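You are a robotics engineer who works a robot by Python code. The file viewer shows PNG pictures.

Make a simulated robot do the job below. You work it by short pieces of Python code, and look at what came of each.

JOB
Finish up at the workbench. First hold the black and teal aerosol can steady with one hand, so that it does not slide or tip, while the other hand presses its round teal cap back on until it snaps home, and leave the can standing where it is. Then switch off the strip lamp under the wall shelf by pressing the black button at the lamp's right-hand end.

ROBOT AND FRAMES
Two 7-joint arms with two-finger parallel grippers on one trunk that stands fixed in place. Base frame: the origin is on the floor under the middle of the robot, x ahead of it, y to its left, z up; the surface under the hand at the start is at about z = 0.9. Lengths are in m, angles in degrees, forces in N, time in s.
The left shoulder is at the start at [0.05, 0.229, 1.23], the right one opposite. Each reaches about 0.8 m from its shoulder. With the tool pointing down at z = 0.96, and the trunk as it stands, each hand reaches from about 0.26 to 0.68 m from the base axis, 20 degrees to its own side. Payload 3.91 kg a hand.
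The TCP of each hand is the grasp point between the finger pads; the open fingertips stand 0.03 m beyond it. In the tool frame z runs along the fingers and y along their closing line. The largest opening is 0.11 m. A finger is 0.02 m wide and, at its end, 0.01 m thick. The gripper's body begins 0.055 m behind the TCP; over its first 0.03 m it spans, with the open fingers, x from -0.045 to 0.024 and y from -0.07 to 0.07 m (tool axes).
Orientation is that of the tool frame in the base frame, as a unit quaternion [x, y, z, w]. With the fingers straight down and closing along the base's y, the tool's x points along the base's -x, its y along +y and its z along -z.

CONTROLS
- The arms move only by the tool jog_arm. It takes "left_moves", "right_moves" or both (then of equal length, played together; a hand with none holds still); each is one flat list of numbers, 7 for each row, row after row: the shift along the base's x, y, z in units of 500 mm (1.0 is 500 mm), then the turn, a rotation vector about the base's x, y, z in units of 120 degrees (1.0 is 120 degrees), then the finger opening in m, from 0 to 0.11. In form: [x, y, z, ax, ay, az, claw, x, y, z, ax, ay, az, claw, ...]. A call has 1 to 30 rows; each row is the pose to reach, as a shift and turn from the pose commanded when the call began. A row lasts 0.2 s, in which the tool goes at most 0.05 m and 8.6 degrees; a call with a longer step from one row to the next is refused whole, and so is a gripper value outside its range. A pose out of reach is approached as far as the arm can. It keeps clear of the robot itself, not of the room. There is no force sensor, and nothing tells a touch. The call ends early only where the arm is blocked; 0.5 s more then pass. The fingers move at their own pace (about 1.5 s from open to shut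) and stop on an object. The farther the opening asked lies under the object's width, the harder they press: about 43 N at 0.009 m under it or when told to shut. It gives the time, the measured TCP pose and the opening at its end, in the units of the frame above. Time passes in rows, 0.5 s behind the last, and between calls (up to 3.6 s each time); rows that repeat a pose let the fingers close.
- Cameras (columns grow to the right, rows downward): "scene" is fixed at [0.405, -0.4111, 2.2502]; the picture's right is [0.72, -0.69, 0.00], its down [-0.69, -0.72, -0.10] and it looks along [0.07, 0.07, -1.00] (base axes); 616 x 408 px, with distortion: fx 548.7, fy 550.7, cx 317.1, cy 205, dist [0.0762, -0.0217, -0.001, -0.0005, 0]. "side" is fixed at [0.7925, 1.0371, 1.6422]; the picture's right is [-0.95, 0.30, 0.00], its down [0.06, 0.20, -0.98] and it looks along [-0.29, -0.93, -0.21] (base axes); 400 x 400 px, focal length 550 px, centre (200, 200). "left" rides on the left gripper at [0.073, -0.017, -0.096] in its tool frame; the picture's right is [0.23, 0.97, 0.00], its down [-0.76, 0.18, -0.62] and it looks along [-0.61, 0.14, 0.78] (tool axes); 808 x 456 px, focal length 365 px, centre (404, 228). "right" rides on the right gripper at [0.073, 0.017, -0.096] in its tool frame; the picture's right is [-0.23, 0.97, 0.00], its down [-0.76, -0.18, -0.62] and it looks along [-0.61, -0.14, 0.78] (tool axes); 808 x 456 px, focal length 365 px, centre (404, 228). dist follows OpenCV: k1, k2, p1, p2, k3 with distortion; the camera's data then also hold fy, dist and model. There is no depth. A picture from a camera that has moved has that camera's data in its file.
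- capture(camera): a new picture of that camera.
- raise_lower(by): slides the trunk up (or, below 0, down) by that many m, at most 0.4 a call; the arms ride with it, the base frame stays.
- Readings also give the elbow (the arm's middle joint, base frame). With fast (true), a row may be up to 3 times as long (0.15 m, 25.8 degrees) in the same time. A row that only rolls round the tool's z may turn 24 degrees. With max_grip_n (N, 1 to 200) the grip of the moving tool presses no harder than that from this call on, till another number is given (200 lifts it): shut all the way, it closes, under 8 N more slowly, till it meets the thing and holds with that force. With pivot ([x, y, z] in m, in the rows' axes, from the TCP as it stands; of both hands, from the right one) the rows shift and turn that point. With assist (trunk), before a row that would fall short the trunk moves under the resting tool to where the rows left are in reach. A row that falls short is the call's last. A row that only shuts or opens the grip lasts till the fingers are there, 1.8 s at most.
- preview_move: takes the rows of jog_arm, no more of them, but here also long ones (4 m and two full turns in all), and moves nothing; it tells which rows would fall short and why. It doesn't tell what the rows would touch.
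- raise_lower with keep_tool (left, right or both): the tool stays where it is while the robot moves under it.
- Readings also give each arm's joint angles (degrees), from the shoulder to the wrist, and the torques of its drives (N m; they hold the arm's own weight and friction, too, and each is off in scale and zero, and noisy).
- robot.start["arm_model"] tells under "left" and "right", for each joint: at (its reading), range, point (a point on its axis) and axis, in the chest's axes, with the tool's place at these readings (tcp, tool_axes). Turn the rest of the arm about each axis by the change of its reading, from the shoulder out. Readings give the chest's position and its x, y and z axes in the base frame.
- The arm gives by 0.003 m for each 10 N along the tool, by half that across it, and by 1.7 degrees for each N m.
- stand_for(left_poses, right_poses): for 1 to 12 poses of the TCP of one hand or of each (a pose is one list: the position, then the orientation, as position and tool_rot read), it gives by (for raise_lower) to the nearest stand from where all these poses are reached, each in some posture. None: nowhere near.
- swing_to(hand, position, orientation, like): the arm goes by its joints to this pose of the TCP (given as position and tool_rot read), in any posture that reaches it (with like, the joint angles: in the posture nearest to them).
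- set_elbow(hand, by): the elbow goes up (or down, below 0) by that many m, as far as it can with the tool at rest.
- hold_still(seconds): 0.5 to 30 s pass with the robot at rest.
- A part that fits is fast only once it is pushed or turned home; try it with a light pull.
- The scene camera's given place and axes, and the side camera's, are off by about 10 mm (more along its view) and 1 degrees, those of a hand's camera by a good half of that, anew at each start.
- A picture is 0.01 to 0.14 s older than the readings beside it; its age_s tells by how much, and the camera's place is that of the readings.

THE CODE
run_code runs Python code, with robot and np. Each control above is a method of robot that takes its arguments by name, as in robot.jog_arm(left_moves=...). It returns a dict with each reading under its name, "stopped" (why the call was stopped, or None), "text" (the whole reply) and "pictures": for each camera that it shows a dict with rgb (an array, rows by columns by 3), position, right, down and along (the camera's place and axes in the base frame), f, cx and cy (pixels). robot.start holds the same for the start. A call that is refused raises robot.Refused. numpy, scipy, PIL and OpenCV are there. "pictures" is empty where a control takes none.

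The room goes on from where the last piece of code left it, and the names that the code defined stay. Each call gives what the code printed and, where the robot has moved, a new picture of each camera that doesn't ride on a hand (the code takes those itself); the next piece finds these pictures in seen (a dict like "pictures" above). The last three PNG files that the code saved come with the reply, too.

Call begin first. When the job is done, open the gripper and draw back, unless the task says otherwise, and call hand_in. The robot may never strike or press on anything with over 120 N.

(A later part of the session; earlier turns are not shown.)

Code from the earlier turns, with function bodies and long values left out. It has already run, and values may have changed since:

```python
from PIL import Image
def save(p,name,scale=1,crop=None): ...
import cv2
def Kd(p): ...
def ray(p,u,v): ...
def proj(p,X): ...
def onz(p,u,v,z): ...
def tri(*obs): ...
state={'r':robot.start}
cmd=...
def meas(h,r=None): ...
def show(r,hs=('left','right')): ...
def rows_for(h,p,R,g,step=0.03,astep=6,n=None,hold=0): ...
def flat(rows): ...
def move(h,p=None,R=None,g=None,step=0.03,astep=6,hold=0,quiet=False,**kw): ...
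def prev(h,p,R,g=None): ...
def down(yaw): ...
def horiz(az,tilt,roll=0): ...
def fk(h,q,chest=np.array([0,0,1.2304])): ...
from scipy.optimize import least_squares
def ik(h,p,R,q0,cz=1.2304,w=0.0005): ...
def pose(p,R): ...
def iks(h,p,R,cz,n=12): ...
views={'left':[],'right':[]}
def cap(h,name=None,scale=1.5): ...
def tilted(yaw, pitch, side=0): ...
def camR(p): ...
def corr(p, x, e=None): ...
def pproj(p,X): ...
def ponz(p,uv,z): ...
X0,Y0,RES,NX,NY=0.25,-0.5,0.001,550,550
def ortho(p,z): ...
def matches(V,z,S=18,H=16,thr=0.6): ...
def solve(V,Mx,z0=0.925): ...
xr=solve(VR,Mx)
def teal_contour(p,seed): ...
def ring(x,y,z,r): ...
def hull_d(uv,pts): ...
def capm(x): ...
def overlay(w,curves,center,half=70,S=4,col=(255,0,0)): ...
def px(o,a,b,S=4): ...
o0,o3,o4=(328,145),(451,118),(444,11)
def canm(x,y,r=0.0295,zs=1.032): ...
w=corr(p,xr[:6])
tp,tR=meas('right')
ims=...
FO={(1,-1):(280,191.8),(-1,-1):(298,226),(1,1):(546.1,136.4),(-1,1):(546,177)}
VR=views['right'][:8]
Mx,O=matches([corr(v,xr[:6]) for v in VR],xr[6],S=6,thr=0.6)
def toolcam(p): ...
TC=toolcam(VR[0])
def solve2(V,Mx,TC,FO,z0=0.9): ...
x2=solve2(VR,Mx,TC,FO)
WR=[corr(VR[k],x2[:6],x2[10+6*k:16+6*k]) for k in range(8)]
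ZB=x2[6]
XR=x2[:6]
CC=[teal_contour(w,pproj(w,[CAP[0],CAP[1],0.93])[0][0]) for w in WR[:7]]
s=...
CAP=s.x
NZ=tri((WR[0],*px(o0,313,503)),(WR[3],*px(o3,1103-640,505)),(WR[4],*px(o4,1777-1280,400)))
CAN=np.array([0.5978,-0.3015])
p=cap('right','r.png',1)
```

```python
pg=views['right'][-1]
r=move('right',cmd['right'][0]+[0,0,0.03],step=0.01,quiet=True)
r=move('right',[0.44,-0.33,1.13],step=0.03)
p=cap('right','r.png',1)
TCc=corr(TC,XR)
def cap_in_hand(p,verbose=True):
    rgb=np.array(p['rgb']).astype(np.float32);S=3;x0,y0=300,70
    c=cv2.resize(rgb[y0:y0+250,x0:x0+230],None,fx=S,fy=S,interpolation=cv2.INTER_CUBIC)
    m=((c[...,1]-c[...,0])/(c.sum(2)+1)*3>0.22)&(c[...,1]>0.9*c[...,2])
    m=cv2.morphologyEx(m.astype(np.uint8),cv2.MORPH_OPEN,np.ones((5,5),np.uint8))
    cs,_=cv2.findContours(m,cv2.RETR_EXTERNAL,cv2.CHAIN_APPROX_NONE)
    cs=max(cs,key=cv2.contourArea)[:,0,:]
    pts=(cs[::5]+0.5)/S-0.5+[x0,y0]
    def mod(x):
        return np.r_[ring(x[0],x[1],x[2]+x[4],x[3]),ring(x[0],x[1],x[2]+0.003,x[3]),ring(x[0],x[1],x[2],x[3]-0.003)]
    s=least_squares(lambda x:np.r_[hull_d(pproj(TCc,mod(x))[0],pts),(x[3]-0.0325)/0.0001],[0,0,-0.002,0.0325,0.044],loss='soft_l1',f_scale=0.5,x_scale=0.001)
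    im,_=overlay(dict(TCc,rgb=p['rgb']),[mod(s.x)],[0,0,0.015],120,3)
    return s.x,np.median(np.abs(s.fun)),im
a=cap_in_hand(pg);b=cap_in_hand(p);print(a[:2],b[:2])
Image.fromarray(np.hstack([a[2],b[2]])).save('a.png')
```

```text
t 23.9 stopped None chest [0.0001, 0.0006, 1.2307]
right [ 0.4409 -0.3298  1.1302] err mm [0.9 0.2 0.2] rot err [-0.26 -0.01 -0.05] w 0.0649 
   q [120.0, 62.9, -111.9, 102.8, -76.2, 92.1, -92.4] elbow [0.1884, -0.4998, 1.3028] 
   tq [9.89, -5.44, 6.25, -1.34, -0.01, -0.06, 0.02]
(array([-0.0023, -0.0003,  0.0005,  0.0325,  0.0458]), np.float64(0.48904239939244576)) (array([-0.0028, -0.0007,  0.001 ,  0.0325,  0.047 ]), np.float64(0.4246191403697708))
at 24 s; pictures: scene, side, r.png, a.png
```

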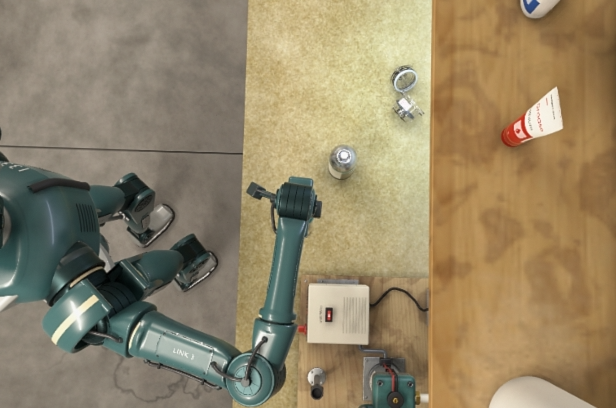

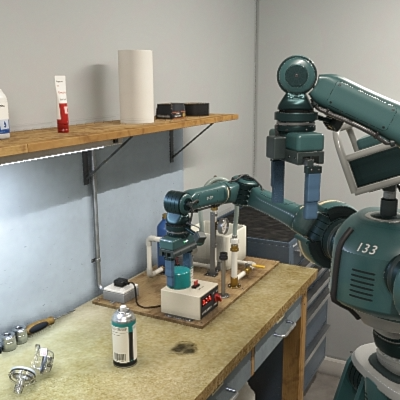

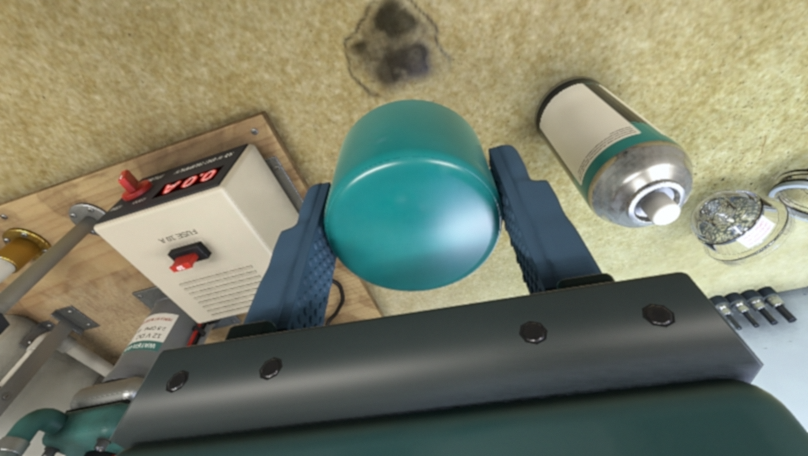

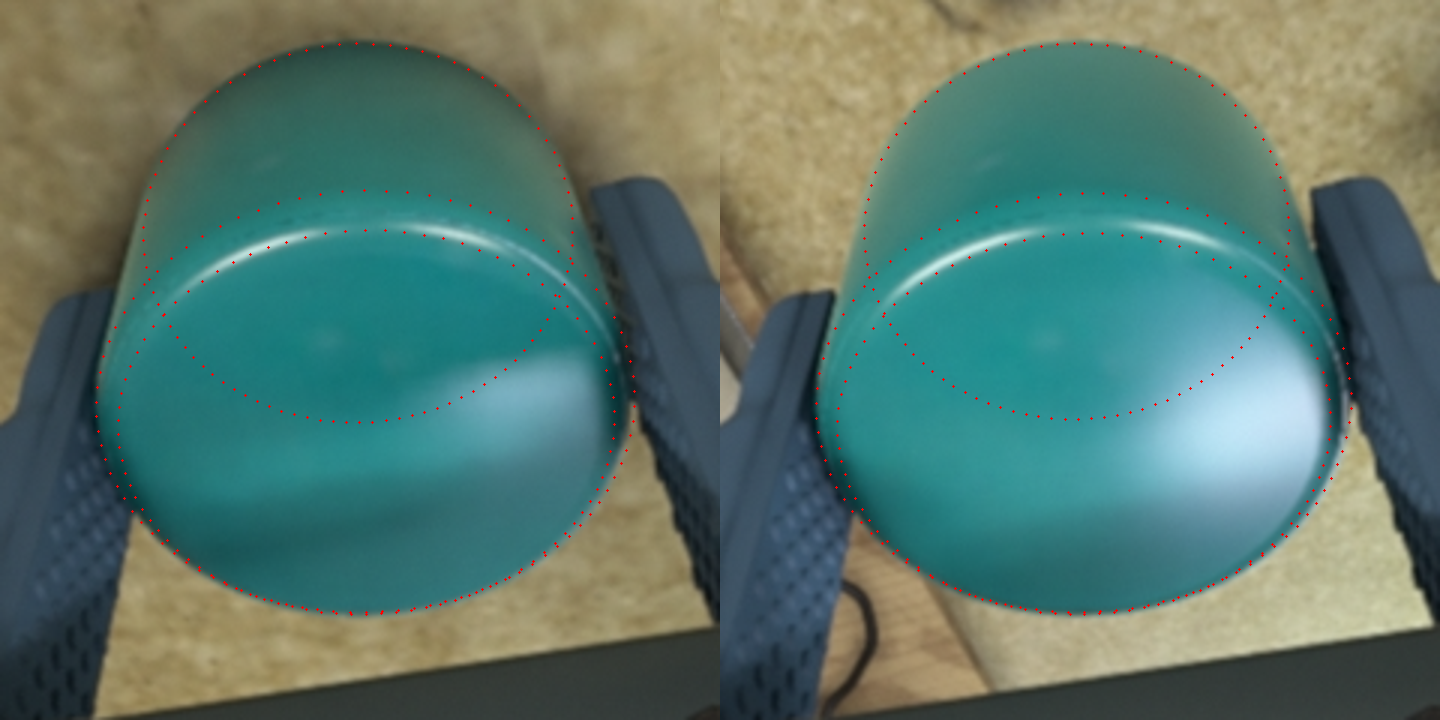

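```python
r=robot.raise_lower(by=-0.14,keep_tool='right');state['r']=r
cmd['left'][0]=cmd['left'][0]+[0,0,-0.14]
print(r['text']);show(r)
CZ=r['chest position'][2]
RL=horiz(-44,13)
q0=np.array(r['left_joint angles'])
for P,R in (([0.45,0.03,1.10],horiz(-40,13)),([0.46,-0.05,1.08],horiz(-44,13))):
    q1,e,pts=ik('left',np.array(P),R,np.array([81,10,-85,90,10,-40,-110.]),CZ,w=0.01)
    print(np.round(q1),e,pts[3])
    for t in np.linspace(0,1,9):
        pp,RR,pts=fk('left',q0+(q1-q0)*t,np.array([0,0,CZ]));print('  ',pp,pts[5],pts[3])
```

```text
time_s: 26.6
left_position: [0.3854, 0.2286, 1.3141]
left_tool_rot: [0.0, 1.0, -0.001, 0.0]
left_grip_width: 0.1098
left_joint angles: [162.6, 24.7, -133.6, 66.1, -32.9, 115.2, -151.4]
left_joint torques: [8.2, -2.16, 2.39, -4.11, -0.03, -0.12, 0.07]
left_elbow: [0.1497, 0.3448, 1.3571]
right_position: [0.4396, -0.3288, 1.1322]
right_tool_rot: [0.423, 0.906, -0.002, 0.001]
right_grip_width: 0.0649
right_joint angles: [132.8, 54.9, -107.3, 88.9, -66.3, 108.6, -95.9]
right_joint torques: [9.34, -5.35, 5.41, -1.82, -0.06, -0.14, -0.01]
right_elbow: [0.1982, -0.4716, 1.2157]
trunk travel left (down, up): [-0.31, 0.193]
chest position: [-0.0001, -0.0003, 1.0907]
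chest axes: [[1.0, 0.0, 0.0], [0.0, 1.0, 0.0], [0.0, 0.0, 1.0]]
t 26.6 stopped None chest [-0.0001, -0.0003, 1.0907]
left [0.3854 0.2286 1.3141] err mm [-0.9 -0.4  0.8] rot err [-0.11  0.    0.  ] w 0.1098 
   q [162.6, 24.7, -133.6, 66.1, -32.9, 115.2, -151.4] elbow [0.1497, 0.3448, 1.3571] 
   tq [8.2, -2.16, 2.39, -4.11, -0.03, -0.12, 0.07]
right [ 0.4396 -0.3288  1.1322] err mm [-0.4  1.2  2.2] rot err [-0.26 -0.01 -0.05] w 0.0649 
   q [132.8, 54.9, -107.3, 88.9, -66.3, 108.6, -95.9] elbow [0.1982, -0.4716, 1.2157] 
   tq [9.34, -5.35, 5.41, -1.82, -0.06, -0.14, -0.01]
[  92.   48.  -80.  134.   32.  -51. -111.] 6.111372100888543e-05 [0.2734 0.4447 1.1006]
   [0.3865 0.2286 1.3144] [0.3864 0.2287 1.5044] [0.1491 0.3454 1.3612]
   [0.4265 0.144  1.2554] [0.4237 0.2027 1.4361] [0.1856 0.3582 1.3385]
   [0.4361 0.0618 1.2213] [0.4406 0.1791 1.3707] [0.2171 0.3711 1.3107]
   [ 0.4333 -0.0016  1.2119] [0.4405 0.1597 1.3119] [0.2427 0.3838 1.2789]
   [ 0.4334 -0.0382  1.2151] [0.4274 0.1459 1.2618] [0.2621 0.3964 1.244 ]
   [ 0.4421 -0.0481  1.2141] [0.4049 0.1381 1.2207] [0.2747 0.4088 1.2076]
   [ 0.4547 -0.0364  1.1959] [0.3762 0.1365 1.1881] [0.2807 0.4211 1.1707]
   [ 0.4607 -0.009   1.1562] [0.3435 0.1404 1.1626] [0.2801 0.433  1.1346]
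   [0.45 0.03 1.1 ] [0.3082 0.149  1.1427] [0.2734 0.4447 1.1006]
[  88.   32.  -82.  125.   25.  -53. -109.] 4.3204949437418864e-05 [0.3231 0.377  1.0859]
   [0.3865 0.2286 1.3144] [0.3864 0.2287 1.5044] [0.1491 0.3454 1.3612]
   [0.4326 0.1379 1.2536] [0.4273 0.1912 1.4359] [0.1893 0.3487 1.3413]
   [0.4473 0.0478 1.2122] [0.448  0.1568 1.3679] [0.2255 0.3522 1.3155]
   [ 0.4461 -0.0266  1.193 ] [0.451  0.127  1.3046] [0.257  0.3558 1.2846]
   [ 0.4442 -0.0765  1.1881] [0.44   0.1033 1.2494] [0.2829 0.3597 1.2494]
   [ 0.4494 -0.1     1.1835] [0.4187 0.0864 1.2038] [0.3028 0.3637 1.2109]
   [ 0.4599 -0.1003  1.1663] [0.3907 0.0767 1.1681] [0.3163 0.368  1.1701]
   [ 0.4666 -0.0822  1.1308] [0.3594 0.0742 1.1416] [0.323  0.3724 1.1281]
   [ 0.46 -0.05  1.08] [0.3268 0.0786 1.1227] [0.3231 0.377  1.0859]
at 27 s; pictures: scene, side
```

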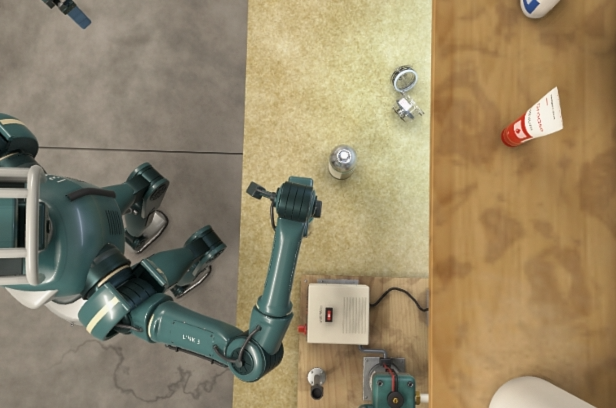

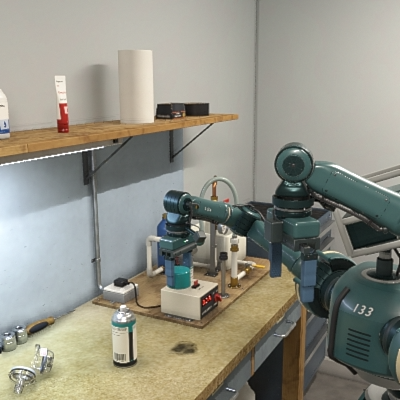

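```python
P=np.array([0.46,-0.05,1.08])
r=robot.swing_to(hand='left',position=list(map(float,P)),orientation=list(map(float,RL.as_quat())),like=[float(v) for v in q1]);state['r']=r
cmd['left']=[P,RL];show(r)
p=cap('left','l.png')
dL=RL.apply([0,0,1]);GL=np.r_[CAN,0.965]-0.006*dL
dh=np.array([np.cos(np.radians(-44)),np.sin(np.radians(-44)),0])
prev('left',GL-0.11*dh+[0,0,0.02],RL)
```

```text
t 30.8 stopped None chest [-0.0002, 0.0008, 1.0934]
left [ 0.4598 -0.0506  1.0805] err mm [-0.2 -0.6  0.5] rot err [0.02 0.04 0.04] w 0.1098 
   q [96.0, 32.7, -89.8, 125.1, 23.4, -49.5, -101.3] elbow [0.3186, 0.379, 1.1214] 
   tq [11.65, -0.47, 5.95, -0.65, -0.76, 0.19, 0.0]
right [ 0.4405 -0.3291  1.1306] err mm [0.5 0.9 0.6] rot err [-0.26 -0.01 -0.05] w 0.0649 
   q [132.5, 55.1, -107.4, 89.2, -66.5, 108.3, -95.8] elbow [0.1982, -0.4716, 1.2157] 
   tq [10.28, -6.31, 5.69, -2.32, 0.01, -0.01, -0.05]
every row is in reach
at 31 s; pictures: scene, side, l.png
```

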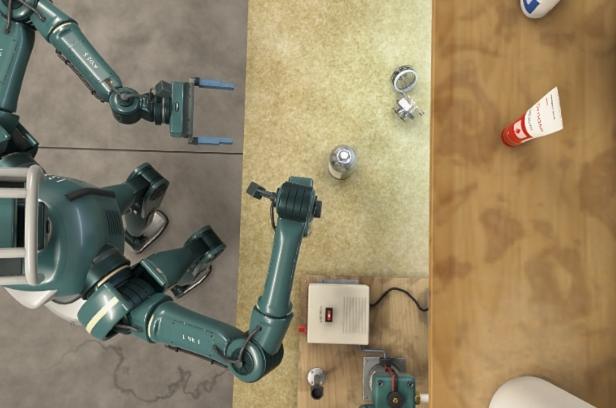

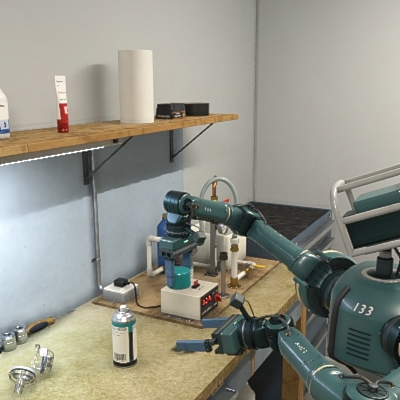

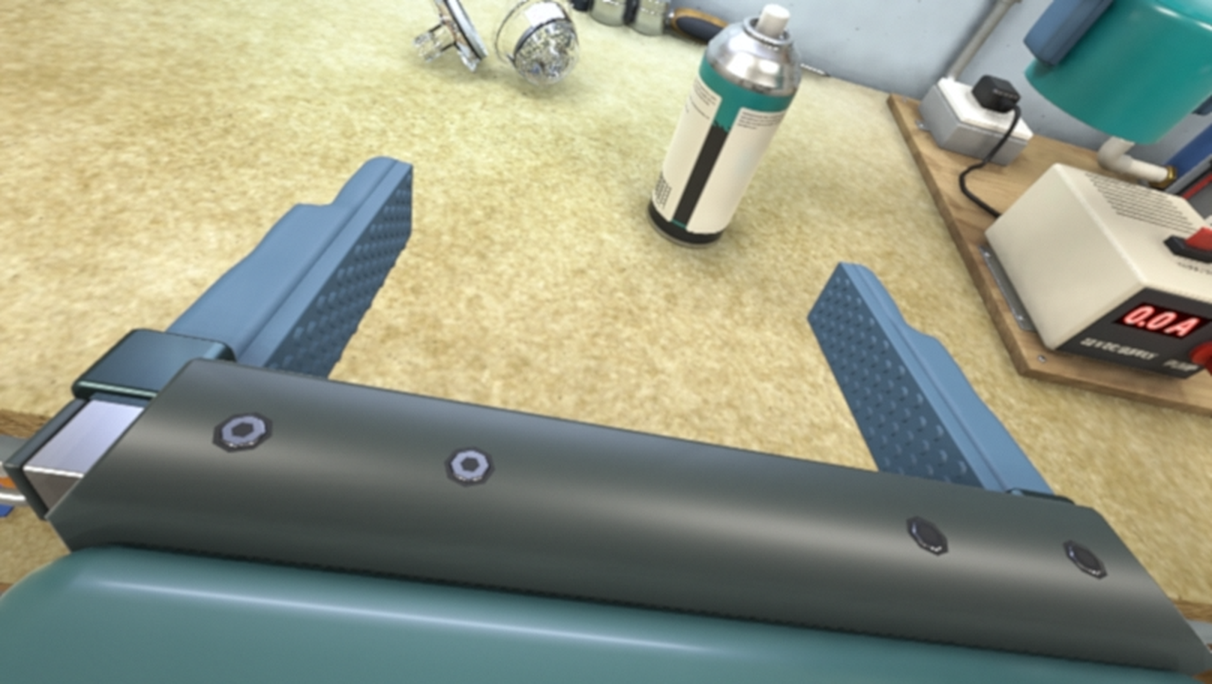

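```python
r=move('left',GL-0.11*dh+[0,0,0.02],RL,step=0.025)
p=cap('left','l.png')
prev('left',GL,RL)
sd=robot.capture(camera='side')['pictures']['side'];save(sd,'s.png',5,(90,220,300,400))
```

```text
t 33.1 stopped None chest [-0.0002, 0.0009, 1.0934]
left [ 0.5153 -0.2211  0.9865] err mm [ 0.8 -0.1  0.2] rot err [ 0.06 -0.05 -0.08] w 0.1098 
   q [83.1, -0.4, -94.0, 88.3, 7.5, -45.3, -97.2] elbow [0.3595, 0.2055, 1.0552] 
   tq [12.83, -1.22, 6.67, 0.1, -0.73, 0.17, 0.03]
every row is in reach
at 33 s; pictures: scene, side, l.png, s.png
```

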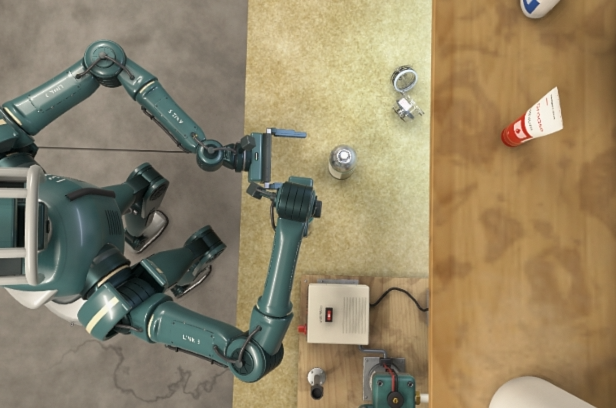

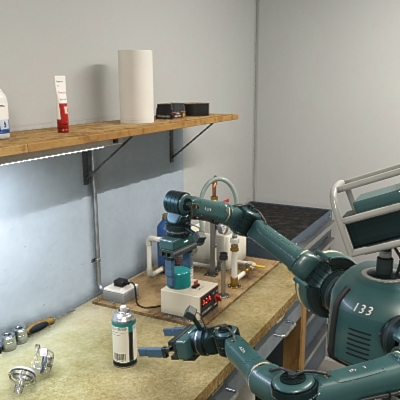

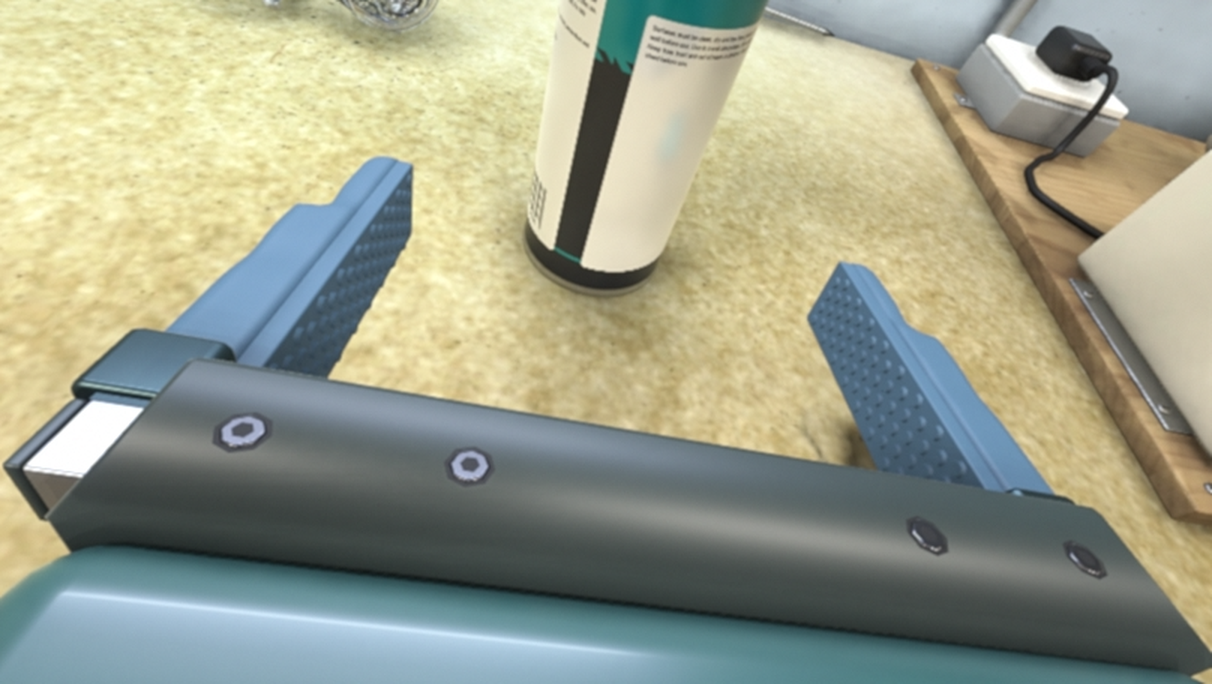

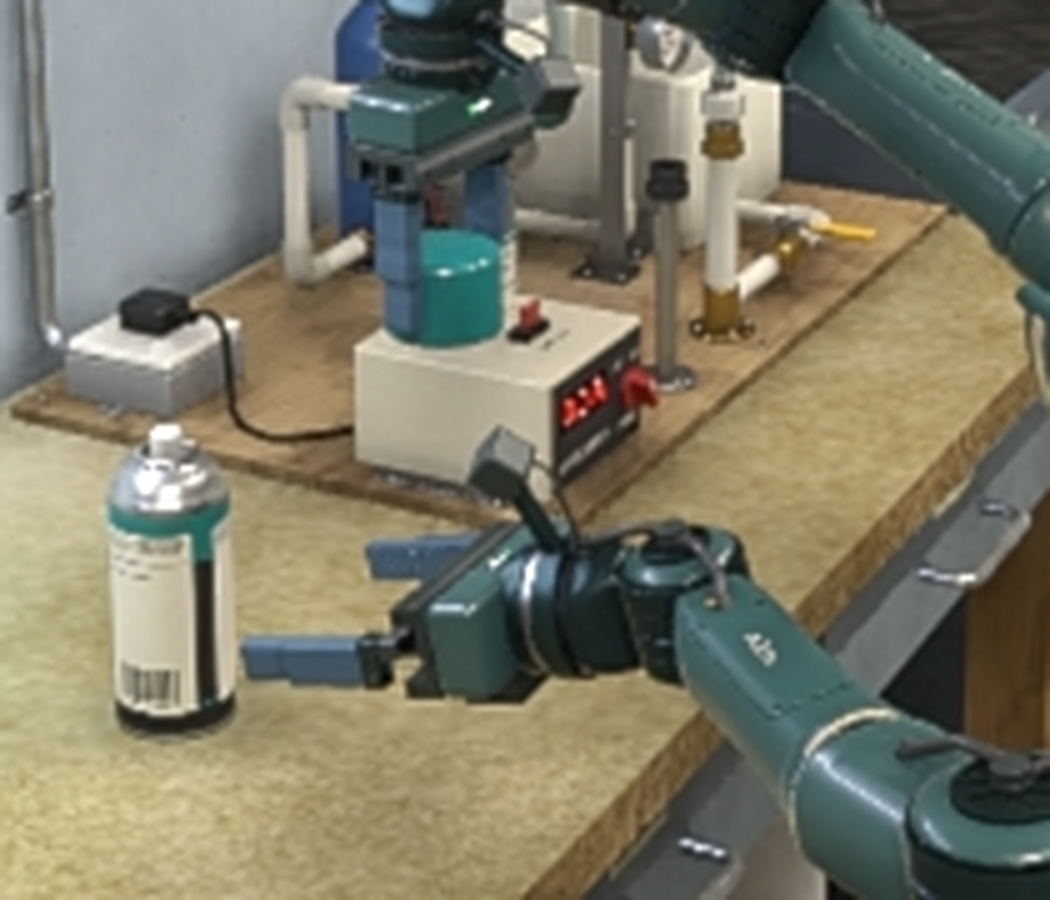

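```python
r=move('left',GL-0.05*dh,RL,step=0.015,quiet=True)
r=move('left',GL,RL,step=0.01)
pl=cap('left','l.png');pr=cap('right','r.png')
```

```text
t 35.9 stopped None chest [-0.0002, 0.0009, 1.0934]
left [ 0.594  -0.2974  0.967 ] err mm [0.4 0.  0.7] rot err [ 0.06 -0.05 -0.08] w 0.1098 
   q [81.9, -21.2, -96.4, 45.4, 12.0, -23.3, -100.8] elbow [0.33, 0.098, 1.051] 
   tq [13.77, -2.15, 4.24, -0.13, -0.34, 0.26, -0.02]
at 36 s; pictures: scene, side, l.png, r.png
```

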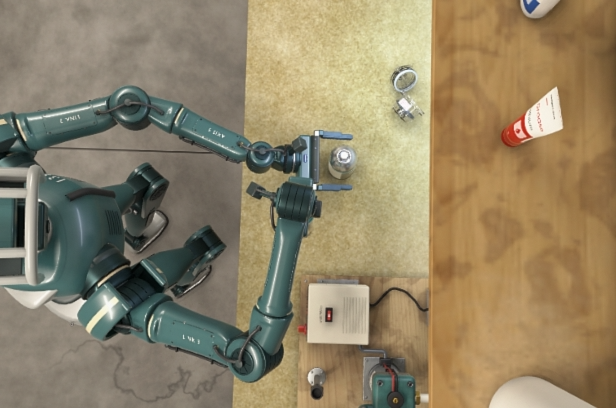

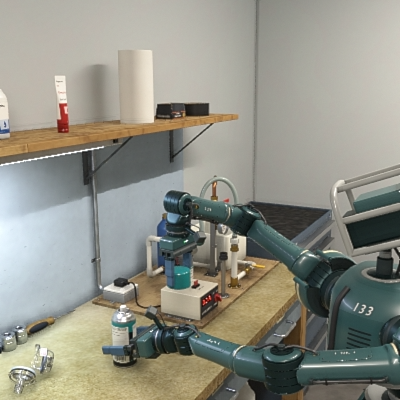

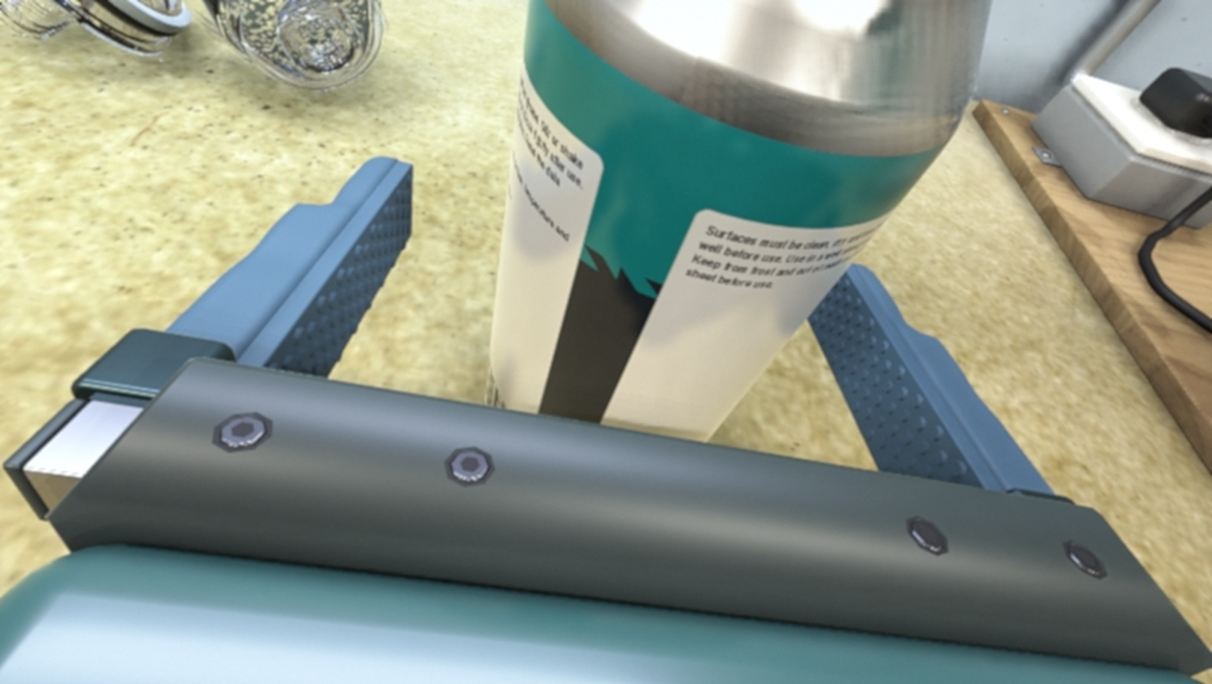

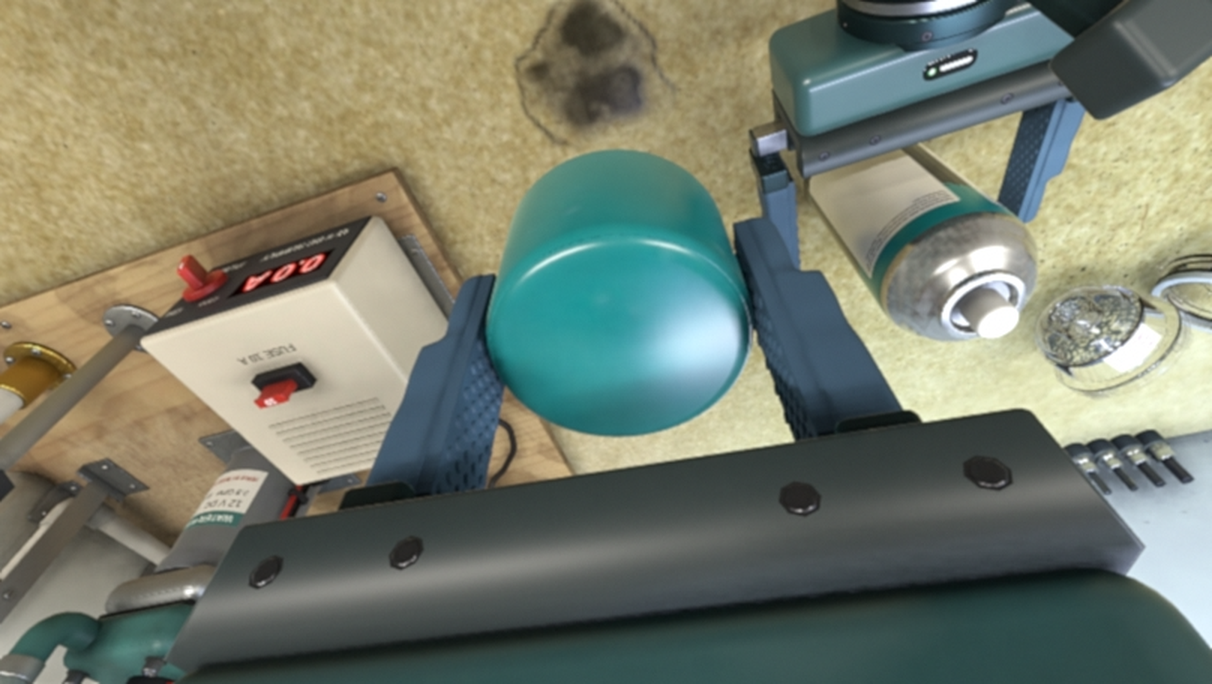

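```python
VL=views['left'];TL=toolcam(VL[0])
for k in ('position','right','down','along'): TL[k]=np.mean([toolcam(v)[k] for v in VL],0)
f15=lambda a,b:((a+.5)/1.5-.5,(b+.5)/1.5-.5)
FL={(1,-1):f15(412,165),(-1,-1):f15(411,230),(1,1):f15(840,263),(-1,1):f15(808,318)}
s=least_squares(lambda x:np.r_[np.concatenate([pproj(corr(TL,x),[sx*0.0094,sy*0.055,0.0307])[0][0]-uv for (sx,sy),uv in FL.items()])/0.7,x[:3]/0.005,x[3:]/0.008],np.zeros(6),x_scale=0.001)
XL=s.x;print(XL*1000,s.fun[:8])
def handcam(T,pos,R,rgb=None):
    q=dict(T);q['position']=pos+R.apply(T['position'])
    for k in ('right','down','along'): q[k]=R.apply(T[k])
    if rgb is not None:q['rgb']=rgb
    return q
TLc=corr(TL,XL)
wl=handcam(TLc,GL,RL,pl['rgb'])
E=np.array([f15(524,70),f15(507,205),f15(491,360),f15(900,205),f15(800,327),f15(712,436)])
s=least_squares(lambda x:np.r_[hull_d(pproj(wl,np.r_[ring(x[0],x[1],0.9,x[2]),ring(x[0],x[1],1.018,x[2])])[0],E),(x[2]-0.0322)/0.0002],[*CAN,0.032],x_scale=0.001)
print(s.x,s.fun,'offset along/lateral mm',(s.x[:2]-CAN)@dh[:2]*1000,(s.x[:2]-CAN)@RL.apply([0,1,0])[:2]*1000)
def draw(w,curves,name,S=1.5):
    im=cv2.resize(np.array(w['rgb']).astype(np.uint8),None,fx=S,fy=S,interpolation=cv2.INTER_CUBIC)
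    for c in curves:
        uv,dep=pproj(w,c)
        for a,b in (uv[dep>0.01]+0.5)*S-0.5: cv2.circle(im,(int(round(a)),int(round(b))),1,(255,0,0),-1)
    Image.fromarray(im).save(name)
draw(wl,[ring(*CAN,z,0.0322) for z in (0.93,0.98,1.015,1.02)],'l.png')
wr=handcam(TCc,*cmd['right'],pr['rgb'])
im,_=overlay(wr,[ring(*CAN,1.018,0.0322),ring(*CAN,1.0577,0.007),ring(*CAN,1.0455,0.014)],[*CAN,1.03],80,5);Image.fromarray(im).save('a.png')
```

```text
[ -3.7794   3.2558   2.8686  -4.4294  -4.6716 -16.432 ] [ 0.4253 -2.0834 -0.0593  2.9719  0.2213 -0.8151 -0.7328  0.1388]
[ 0.5989 -0.3063  0.0322] [-0.334   0.7139 -0.4135  0.1406 -0.2509  0.0945  0.    ] offset along/lateral mm 4.111287754353451 2.6520734440671894
at 36 s; pictures: l.png, a.png
```

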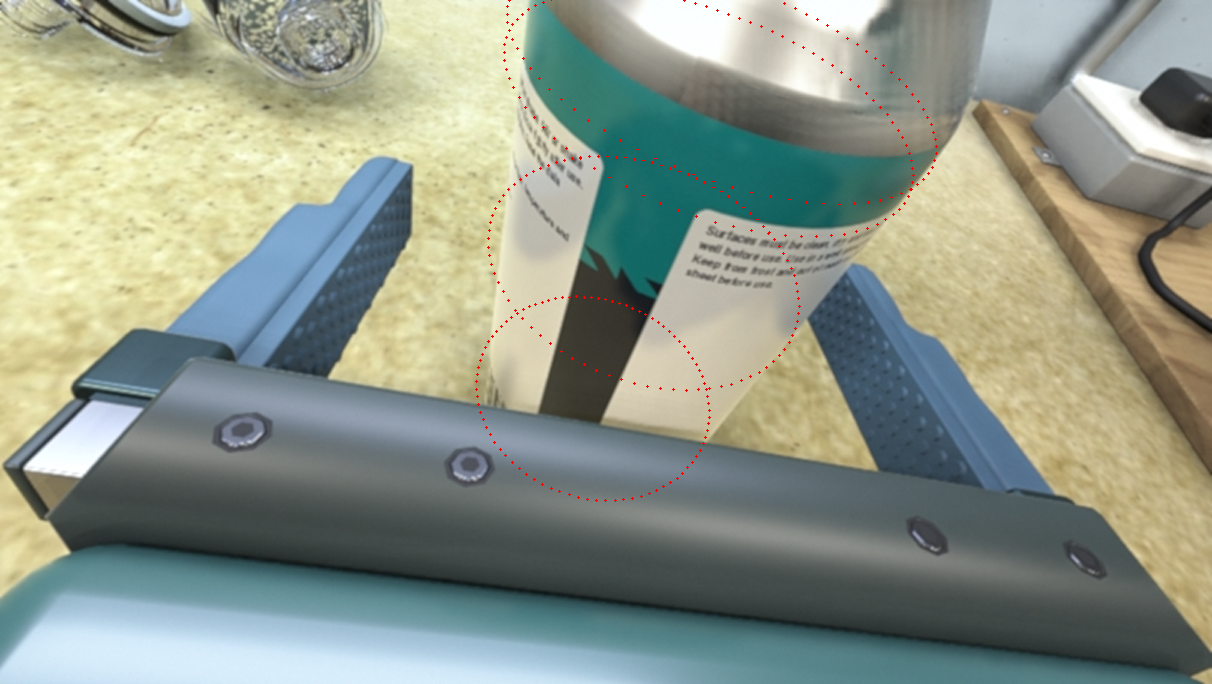

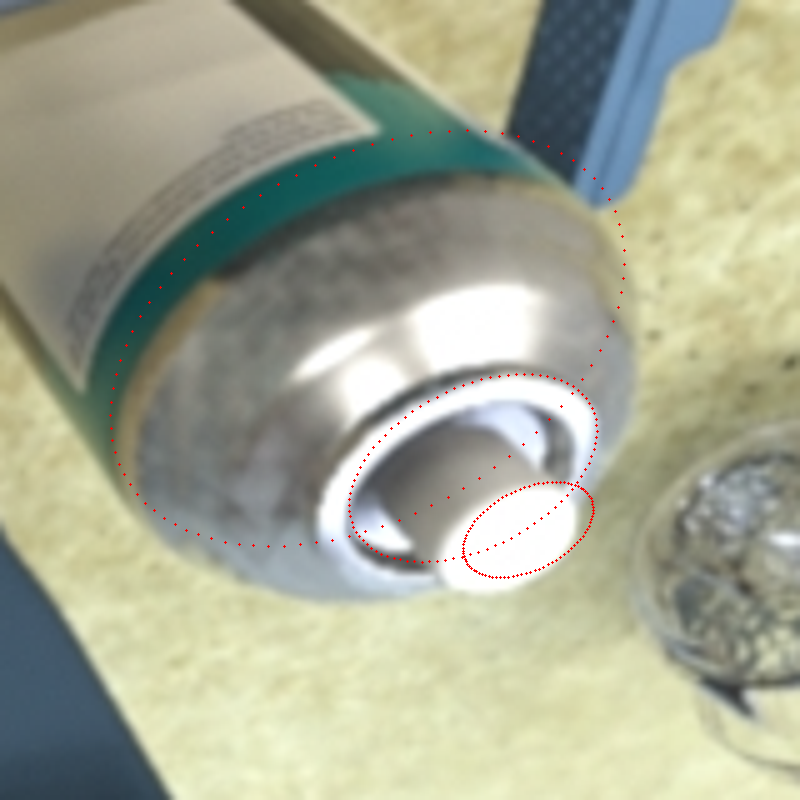

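```python
OM=[ortho(w,ZB) for w in WR]
def register(w,S=8,H=14,thr=0.6,verbose=True,st=0.002,sr=0.006):
    for it in range(2):
        o=ortho(w,ZB);P=[];U=[]
        for Oi in OM:
            for cy in range(H+S,NY-H-S,16):
                for cx in range(H+S,NX-H-S,16):
                    if not Oi[2][cy-H:cy+H+1,cx-H:cx+H+1].all() or not o[2][cy-H:cy+H+1,cx-H:cx+H+1].all(): continue
                    c=cv2.matchTemplate(o[1][cy-H-S:cy+H+S+1,cx-H-S:cx+H+S+1],Oi[1][cy-H:cy+H+1,cx-H:cx+H+1],cv2.TM_CCOEFF_NORMED)
                    _,mv,_,(a,b)=cv2.minMaxLoc(c)
                    if mv<thr or min(a,b)<1 or max(a,b)>2*S-1: continue
                    da=0.5*(c[b,a-1]-c[b,a+1])/(c[b,a-1]-2*c[b,a]+c[b,a+1]);db=0.5*(c[b-1,a]-c[b+1,a])/(c[b-1,a]-2*c[b,a]+c[b+1,a])
                    P.append([X0+RES*cx,Y0+RES*cy,ZB]);U.append(pproj(w,[X0+RES*(cx+a+da-S),Y0+RES*(cy+b+db-S),ZB])[0][0])
        P=np.array(P);U=np.array(U)
        s=least_squares(lambda e:np.r_[(pproj(corr(w,np.zeros(6),e),P)[0]-U).ravel()/0.3,e[:3]/st,e[3:]/sr],np.zeros(6),loss='soft_l1',x_scale=0.001)
        if verbose:print(len(P),'dpos mm',s.x[:3]*1000,'drot',np.degrees(s.x[3:]),'med',np.median(abs(s.fun))*0.3)
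        w=corr(w,np.zeros(6),s.x)
    return w
wa=register(corr(views['right'][-2],XR));wb=register(wr)
C3=[ring(*CAN,1.0245,0.0322),ring(*CAN,1.0577,0.007),ring(*CAN,1.0455,0.014)]
Image.fromarray(np.hstack([overlay(w,C3,[*CAN,1.03],80,5)[0] for w in (wa,wb)])).save('a.png')
print(wb['position']-pr['position'],corr(pr,XR)['position']-wb['position'])
```

```text
403 dpos mm [-0.309   1.43    0.1073] drot [-0.0121 -0.0109 -0.0535] med 0.03851587365038256
388 dpos mm [-0.0293  0.0663 -0.0269] drot [-0.0091 -0.0049 -0.0014] med 0.02859097575340286
187 dpos mm [-0.2207  2.889   0.1886] drot [-0.1638 -0.1304 -0.0265] med 0.03245600246806646
177 dpos mm [-0.1883  0.3629 -0.1397] drot [-0.0617 -0.0308  0.0008] med 0.02475133827698528
[-0.0063  0.0063  0.0048] [-0.0002 -0.0017  0.0002]
at 36 s; pictures: a.png
```

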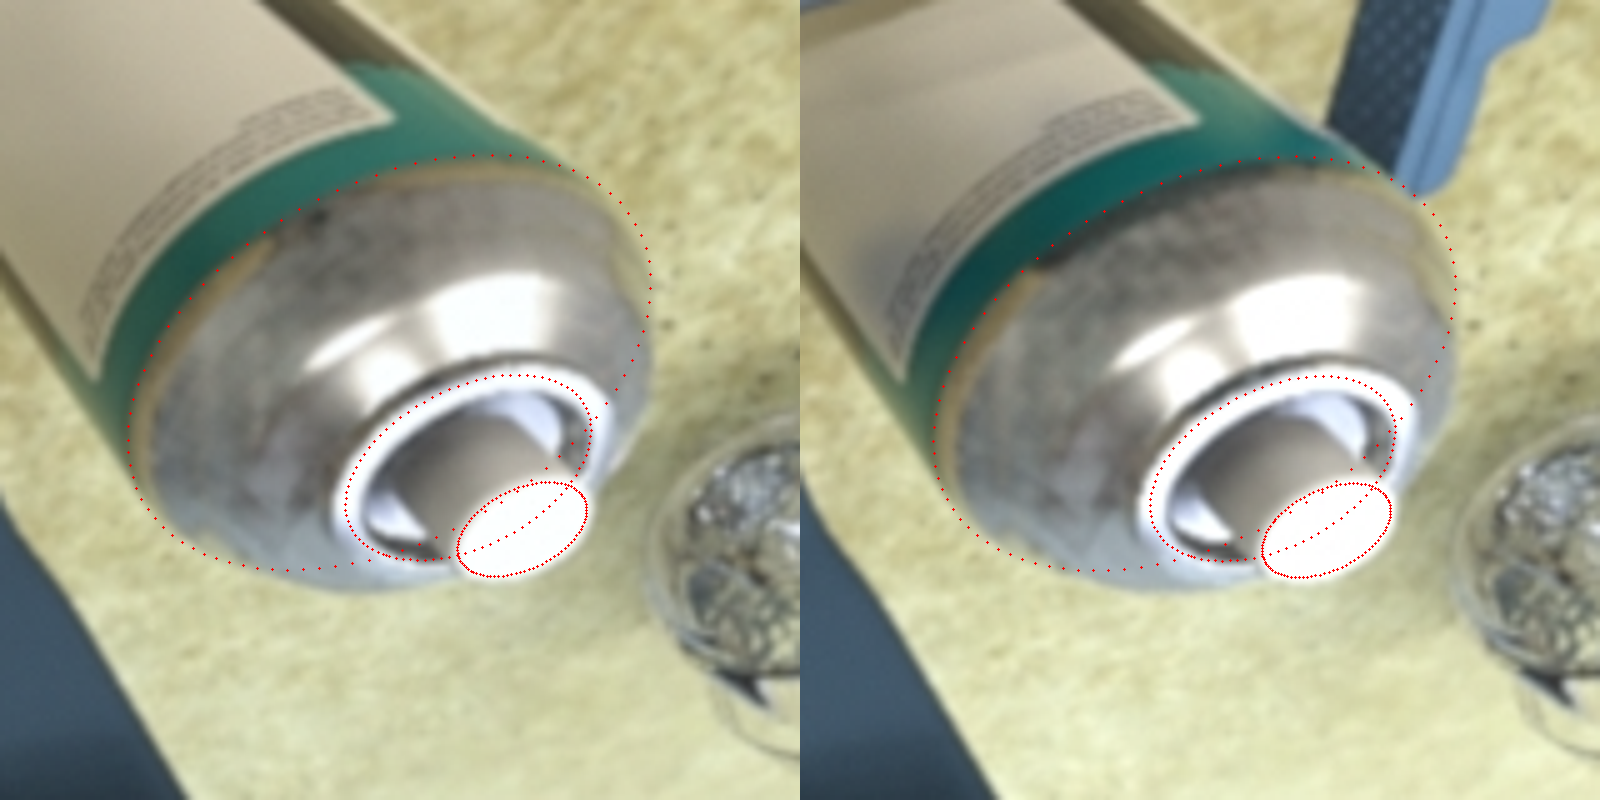

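```python
GL2=GL+0.0022*RL.apply([0,1,0])
r=move('left',GL2,RL,g=0.074,hold=3,quiet=True)
p=cap('left','l0.png',1)
r=move('left',g=0.0,max_grip_n=7,hold=2)
r=move('left',g=0.0,max_grip_n=35,hold=2)
pl=cap('left','l.png',1);pr=cap('right')
wb=register(corr(pr,XR))
Image.fromarray(overlay(wb,C3,[*CAN,1.03],100,4)[0]).save('a.png')
```

```text
t 38.3 stopped None chest [-0.0002, 0.0007, 1.0934]
left [ 0.5918 -0.2991  0.9657] err mm [-0.3 -0.1 -0.6] rot err [ 0.19  0.07 -0.16] w 0.0655 
   q [81.8, -21.5, -96.4, 45.4, 11.9, -23.6, -100.8] elbow [0.3288, 0.0966, 1.0465] 
   tq [14.1, -1.71, 4.41, -0.08, -0.42, 0.17, 0.02]
t 39.0 stopped None chest [-0.0002, 0.0007, 1.0934]
left [ 0.5918 -0.2991  0.9657] err mm [-0.3 -0.1 -0.6] rot err [ 0.19  0.07 -0.16] w 0.0653 
   q [81.8, -21.5, -96.4, 45.4, 11.9, -23.6, -100.8] elbow [0.3288, 0.0966, 1.0465] 
   tq [14.1, -1.51, 4.42, 0.07, -0.44, 0.14, 0.03]
185 dpos mm [ 0.1821  1.7578 -0.1685] drot [ 0.0419  0.0177 -0.0293] med 0.03073397564977398
186 dpos mm [-0.0044  0.1301 -0.0248] drot [-0.0191 -0.003   0.0004] med 0.02481004784333152
at 39 s; pictures: scene, side, l0.png, l.png, a.png
```

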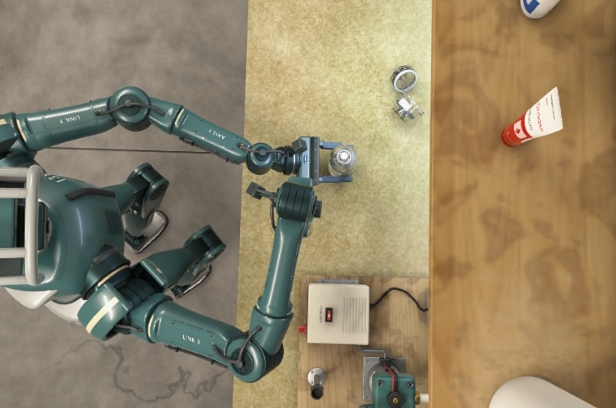

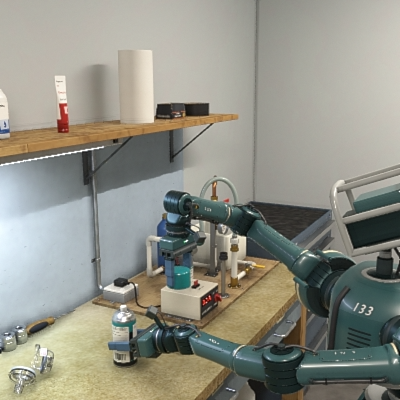

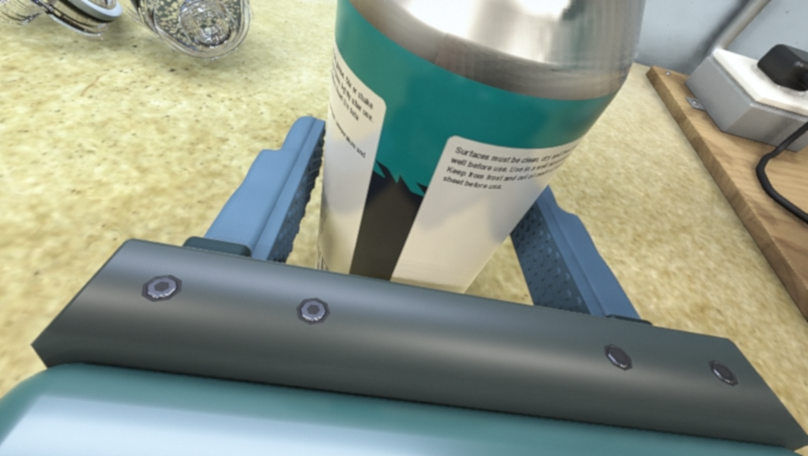

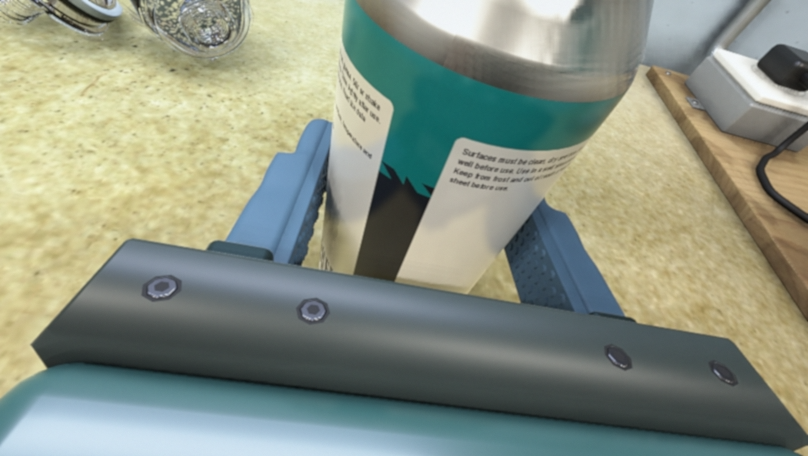

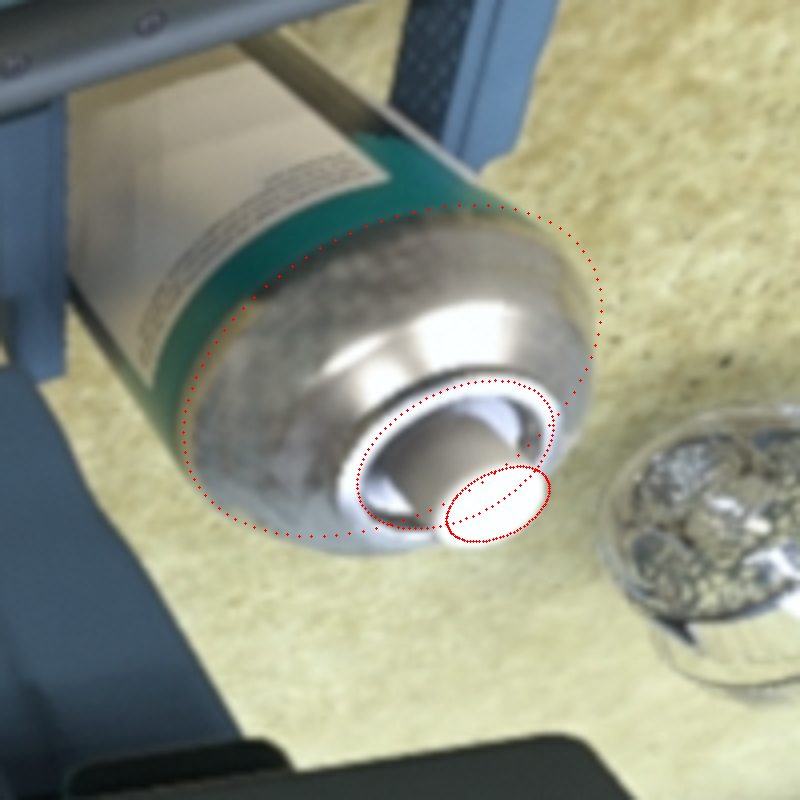

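```python
_,o=overlay(wb,[],[*CAN,1.03],100,4)
CAN2=onz(wb,*px(o,490,507),1.0577)[:2];print(CAN2,onz(wb,*px(o,447,458),1.0455))
prev('right',[CAN2[0],CAN2[1]-0.002,1.122],down(-50))
r=move('right',[0.53,-0.325,1.125],step=0.02,quiet=True)
pr1=cap('right','r0.png',1)
r=move('right',[CAN2[0],CAN2[1]-0.002,1.118],step=0.015);show(r,('left',))
pr=cap('right','r.png',1)
sd=robot.capture(camera='side')['pictures']['side'];save(sd,'s.png',7,(80,230,220,380))
```

```text
[ 0.5972 -0.3023] [ 0.597  -0.3021  1.0455]
every row is in reach
t 41.9 stopped None chest [-0.0002, 0.0006, 1.0934]
right [ 0.597  -0.3027  1.118 ] err mm [-0.2  1.6  0. ] rot err [-0.26 -0.01 -0.05] w 0.0649 
   q [116.4, 24.0, -106.5, 35.6, -71.9, 106.4, -119.3] elbow [0.3119, -0.3359, 1.2203] 
   tq [14.87, -2.82, 3.21, -1.75, -0.02, -0.14, -0.08]
t 41.9 stopped None chest [-0.0002, 0.0006, 1.0934]
left [ 0.5918 -0.299   0.9657] err mm [-0.3  0.  -0.6] rot err [ 0.19  0.07 -0.16] w 0.0653 
   q [81.8, -21.5, -96.4, 45.4, 11.9, -23.7, -100.7] elbow [0.3288, 0.0966, 1.0465] 
   tq [13.86, -1.46, 4.67, 0.12, -0.52, 0.16, 0.04]
at 42 s; pictures: scene, side, r0.png, r.png, s.png
```

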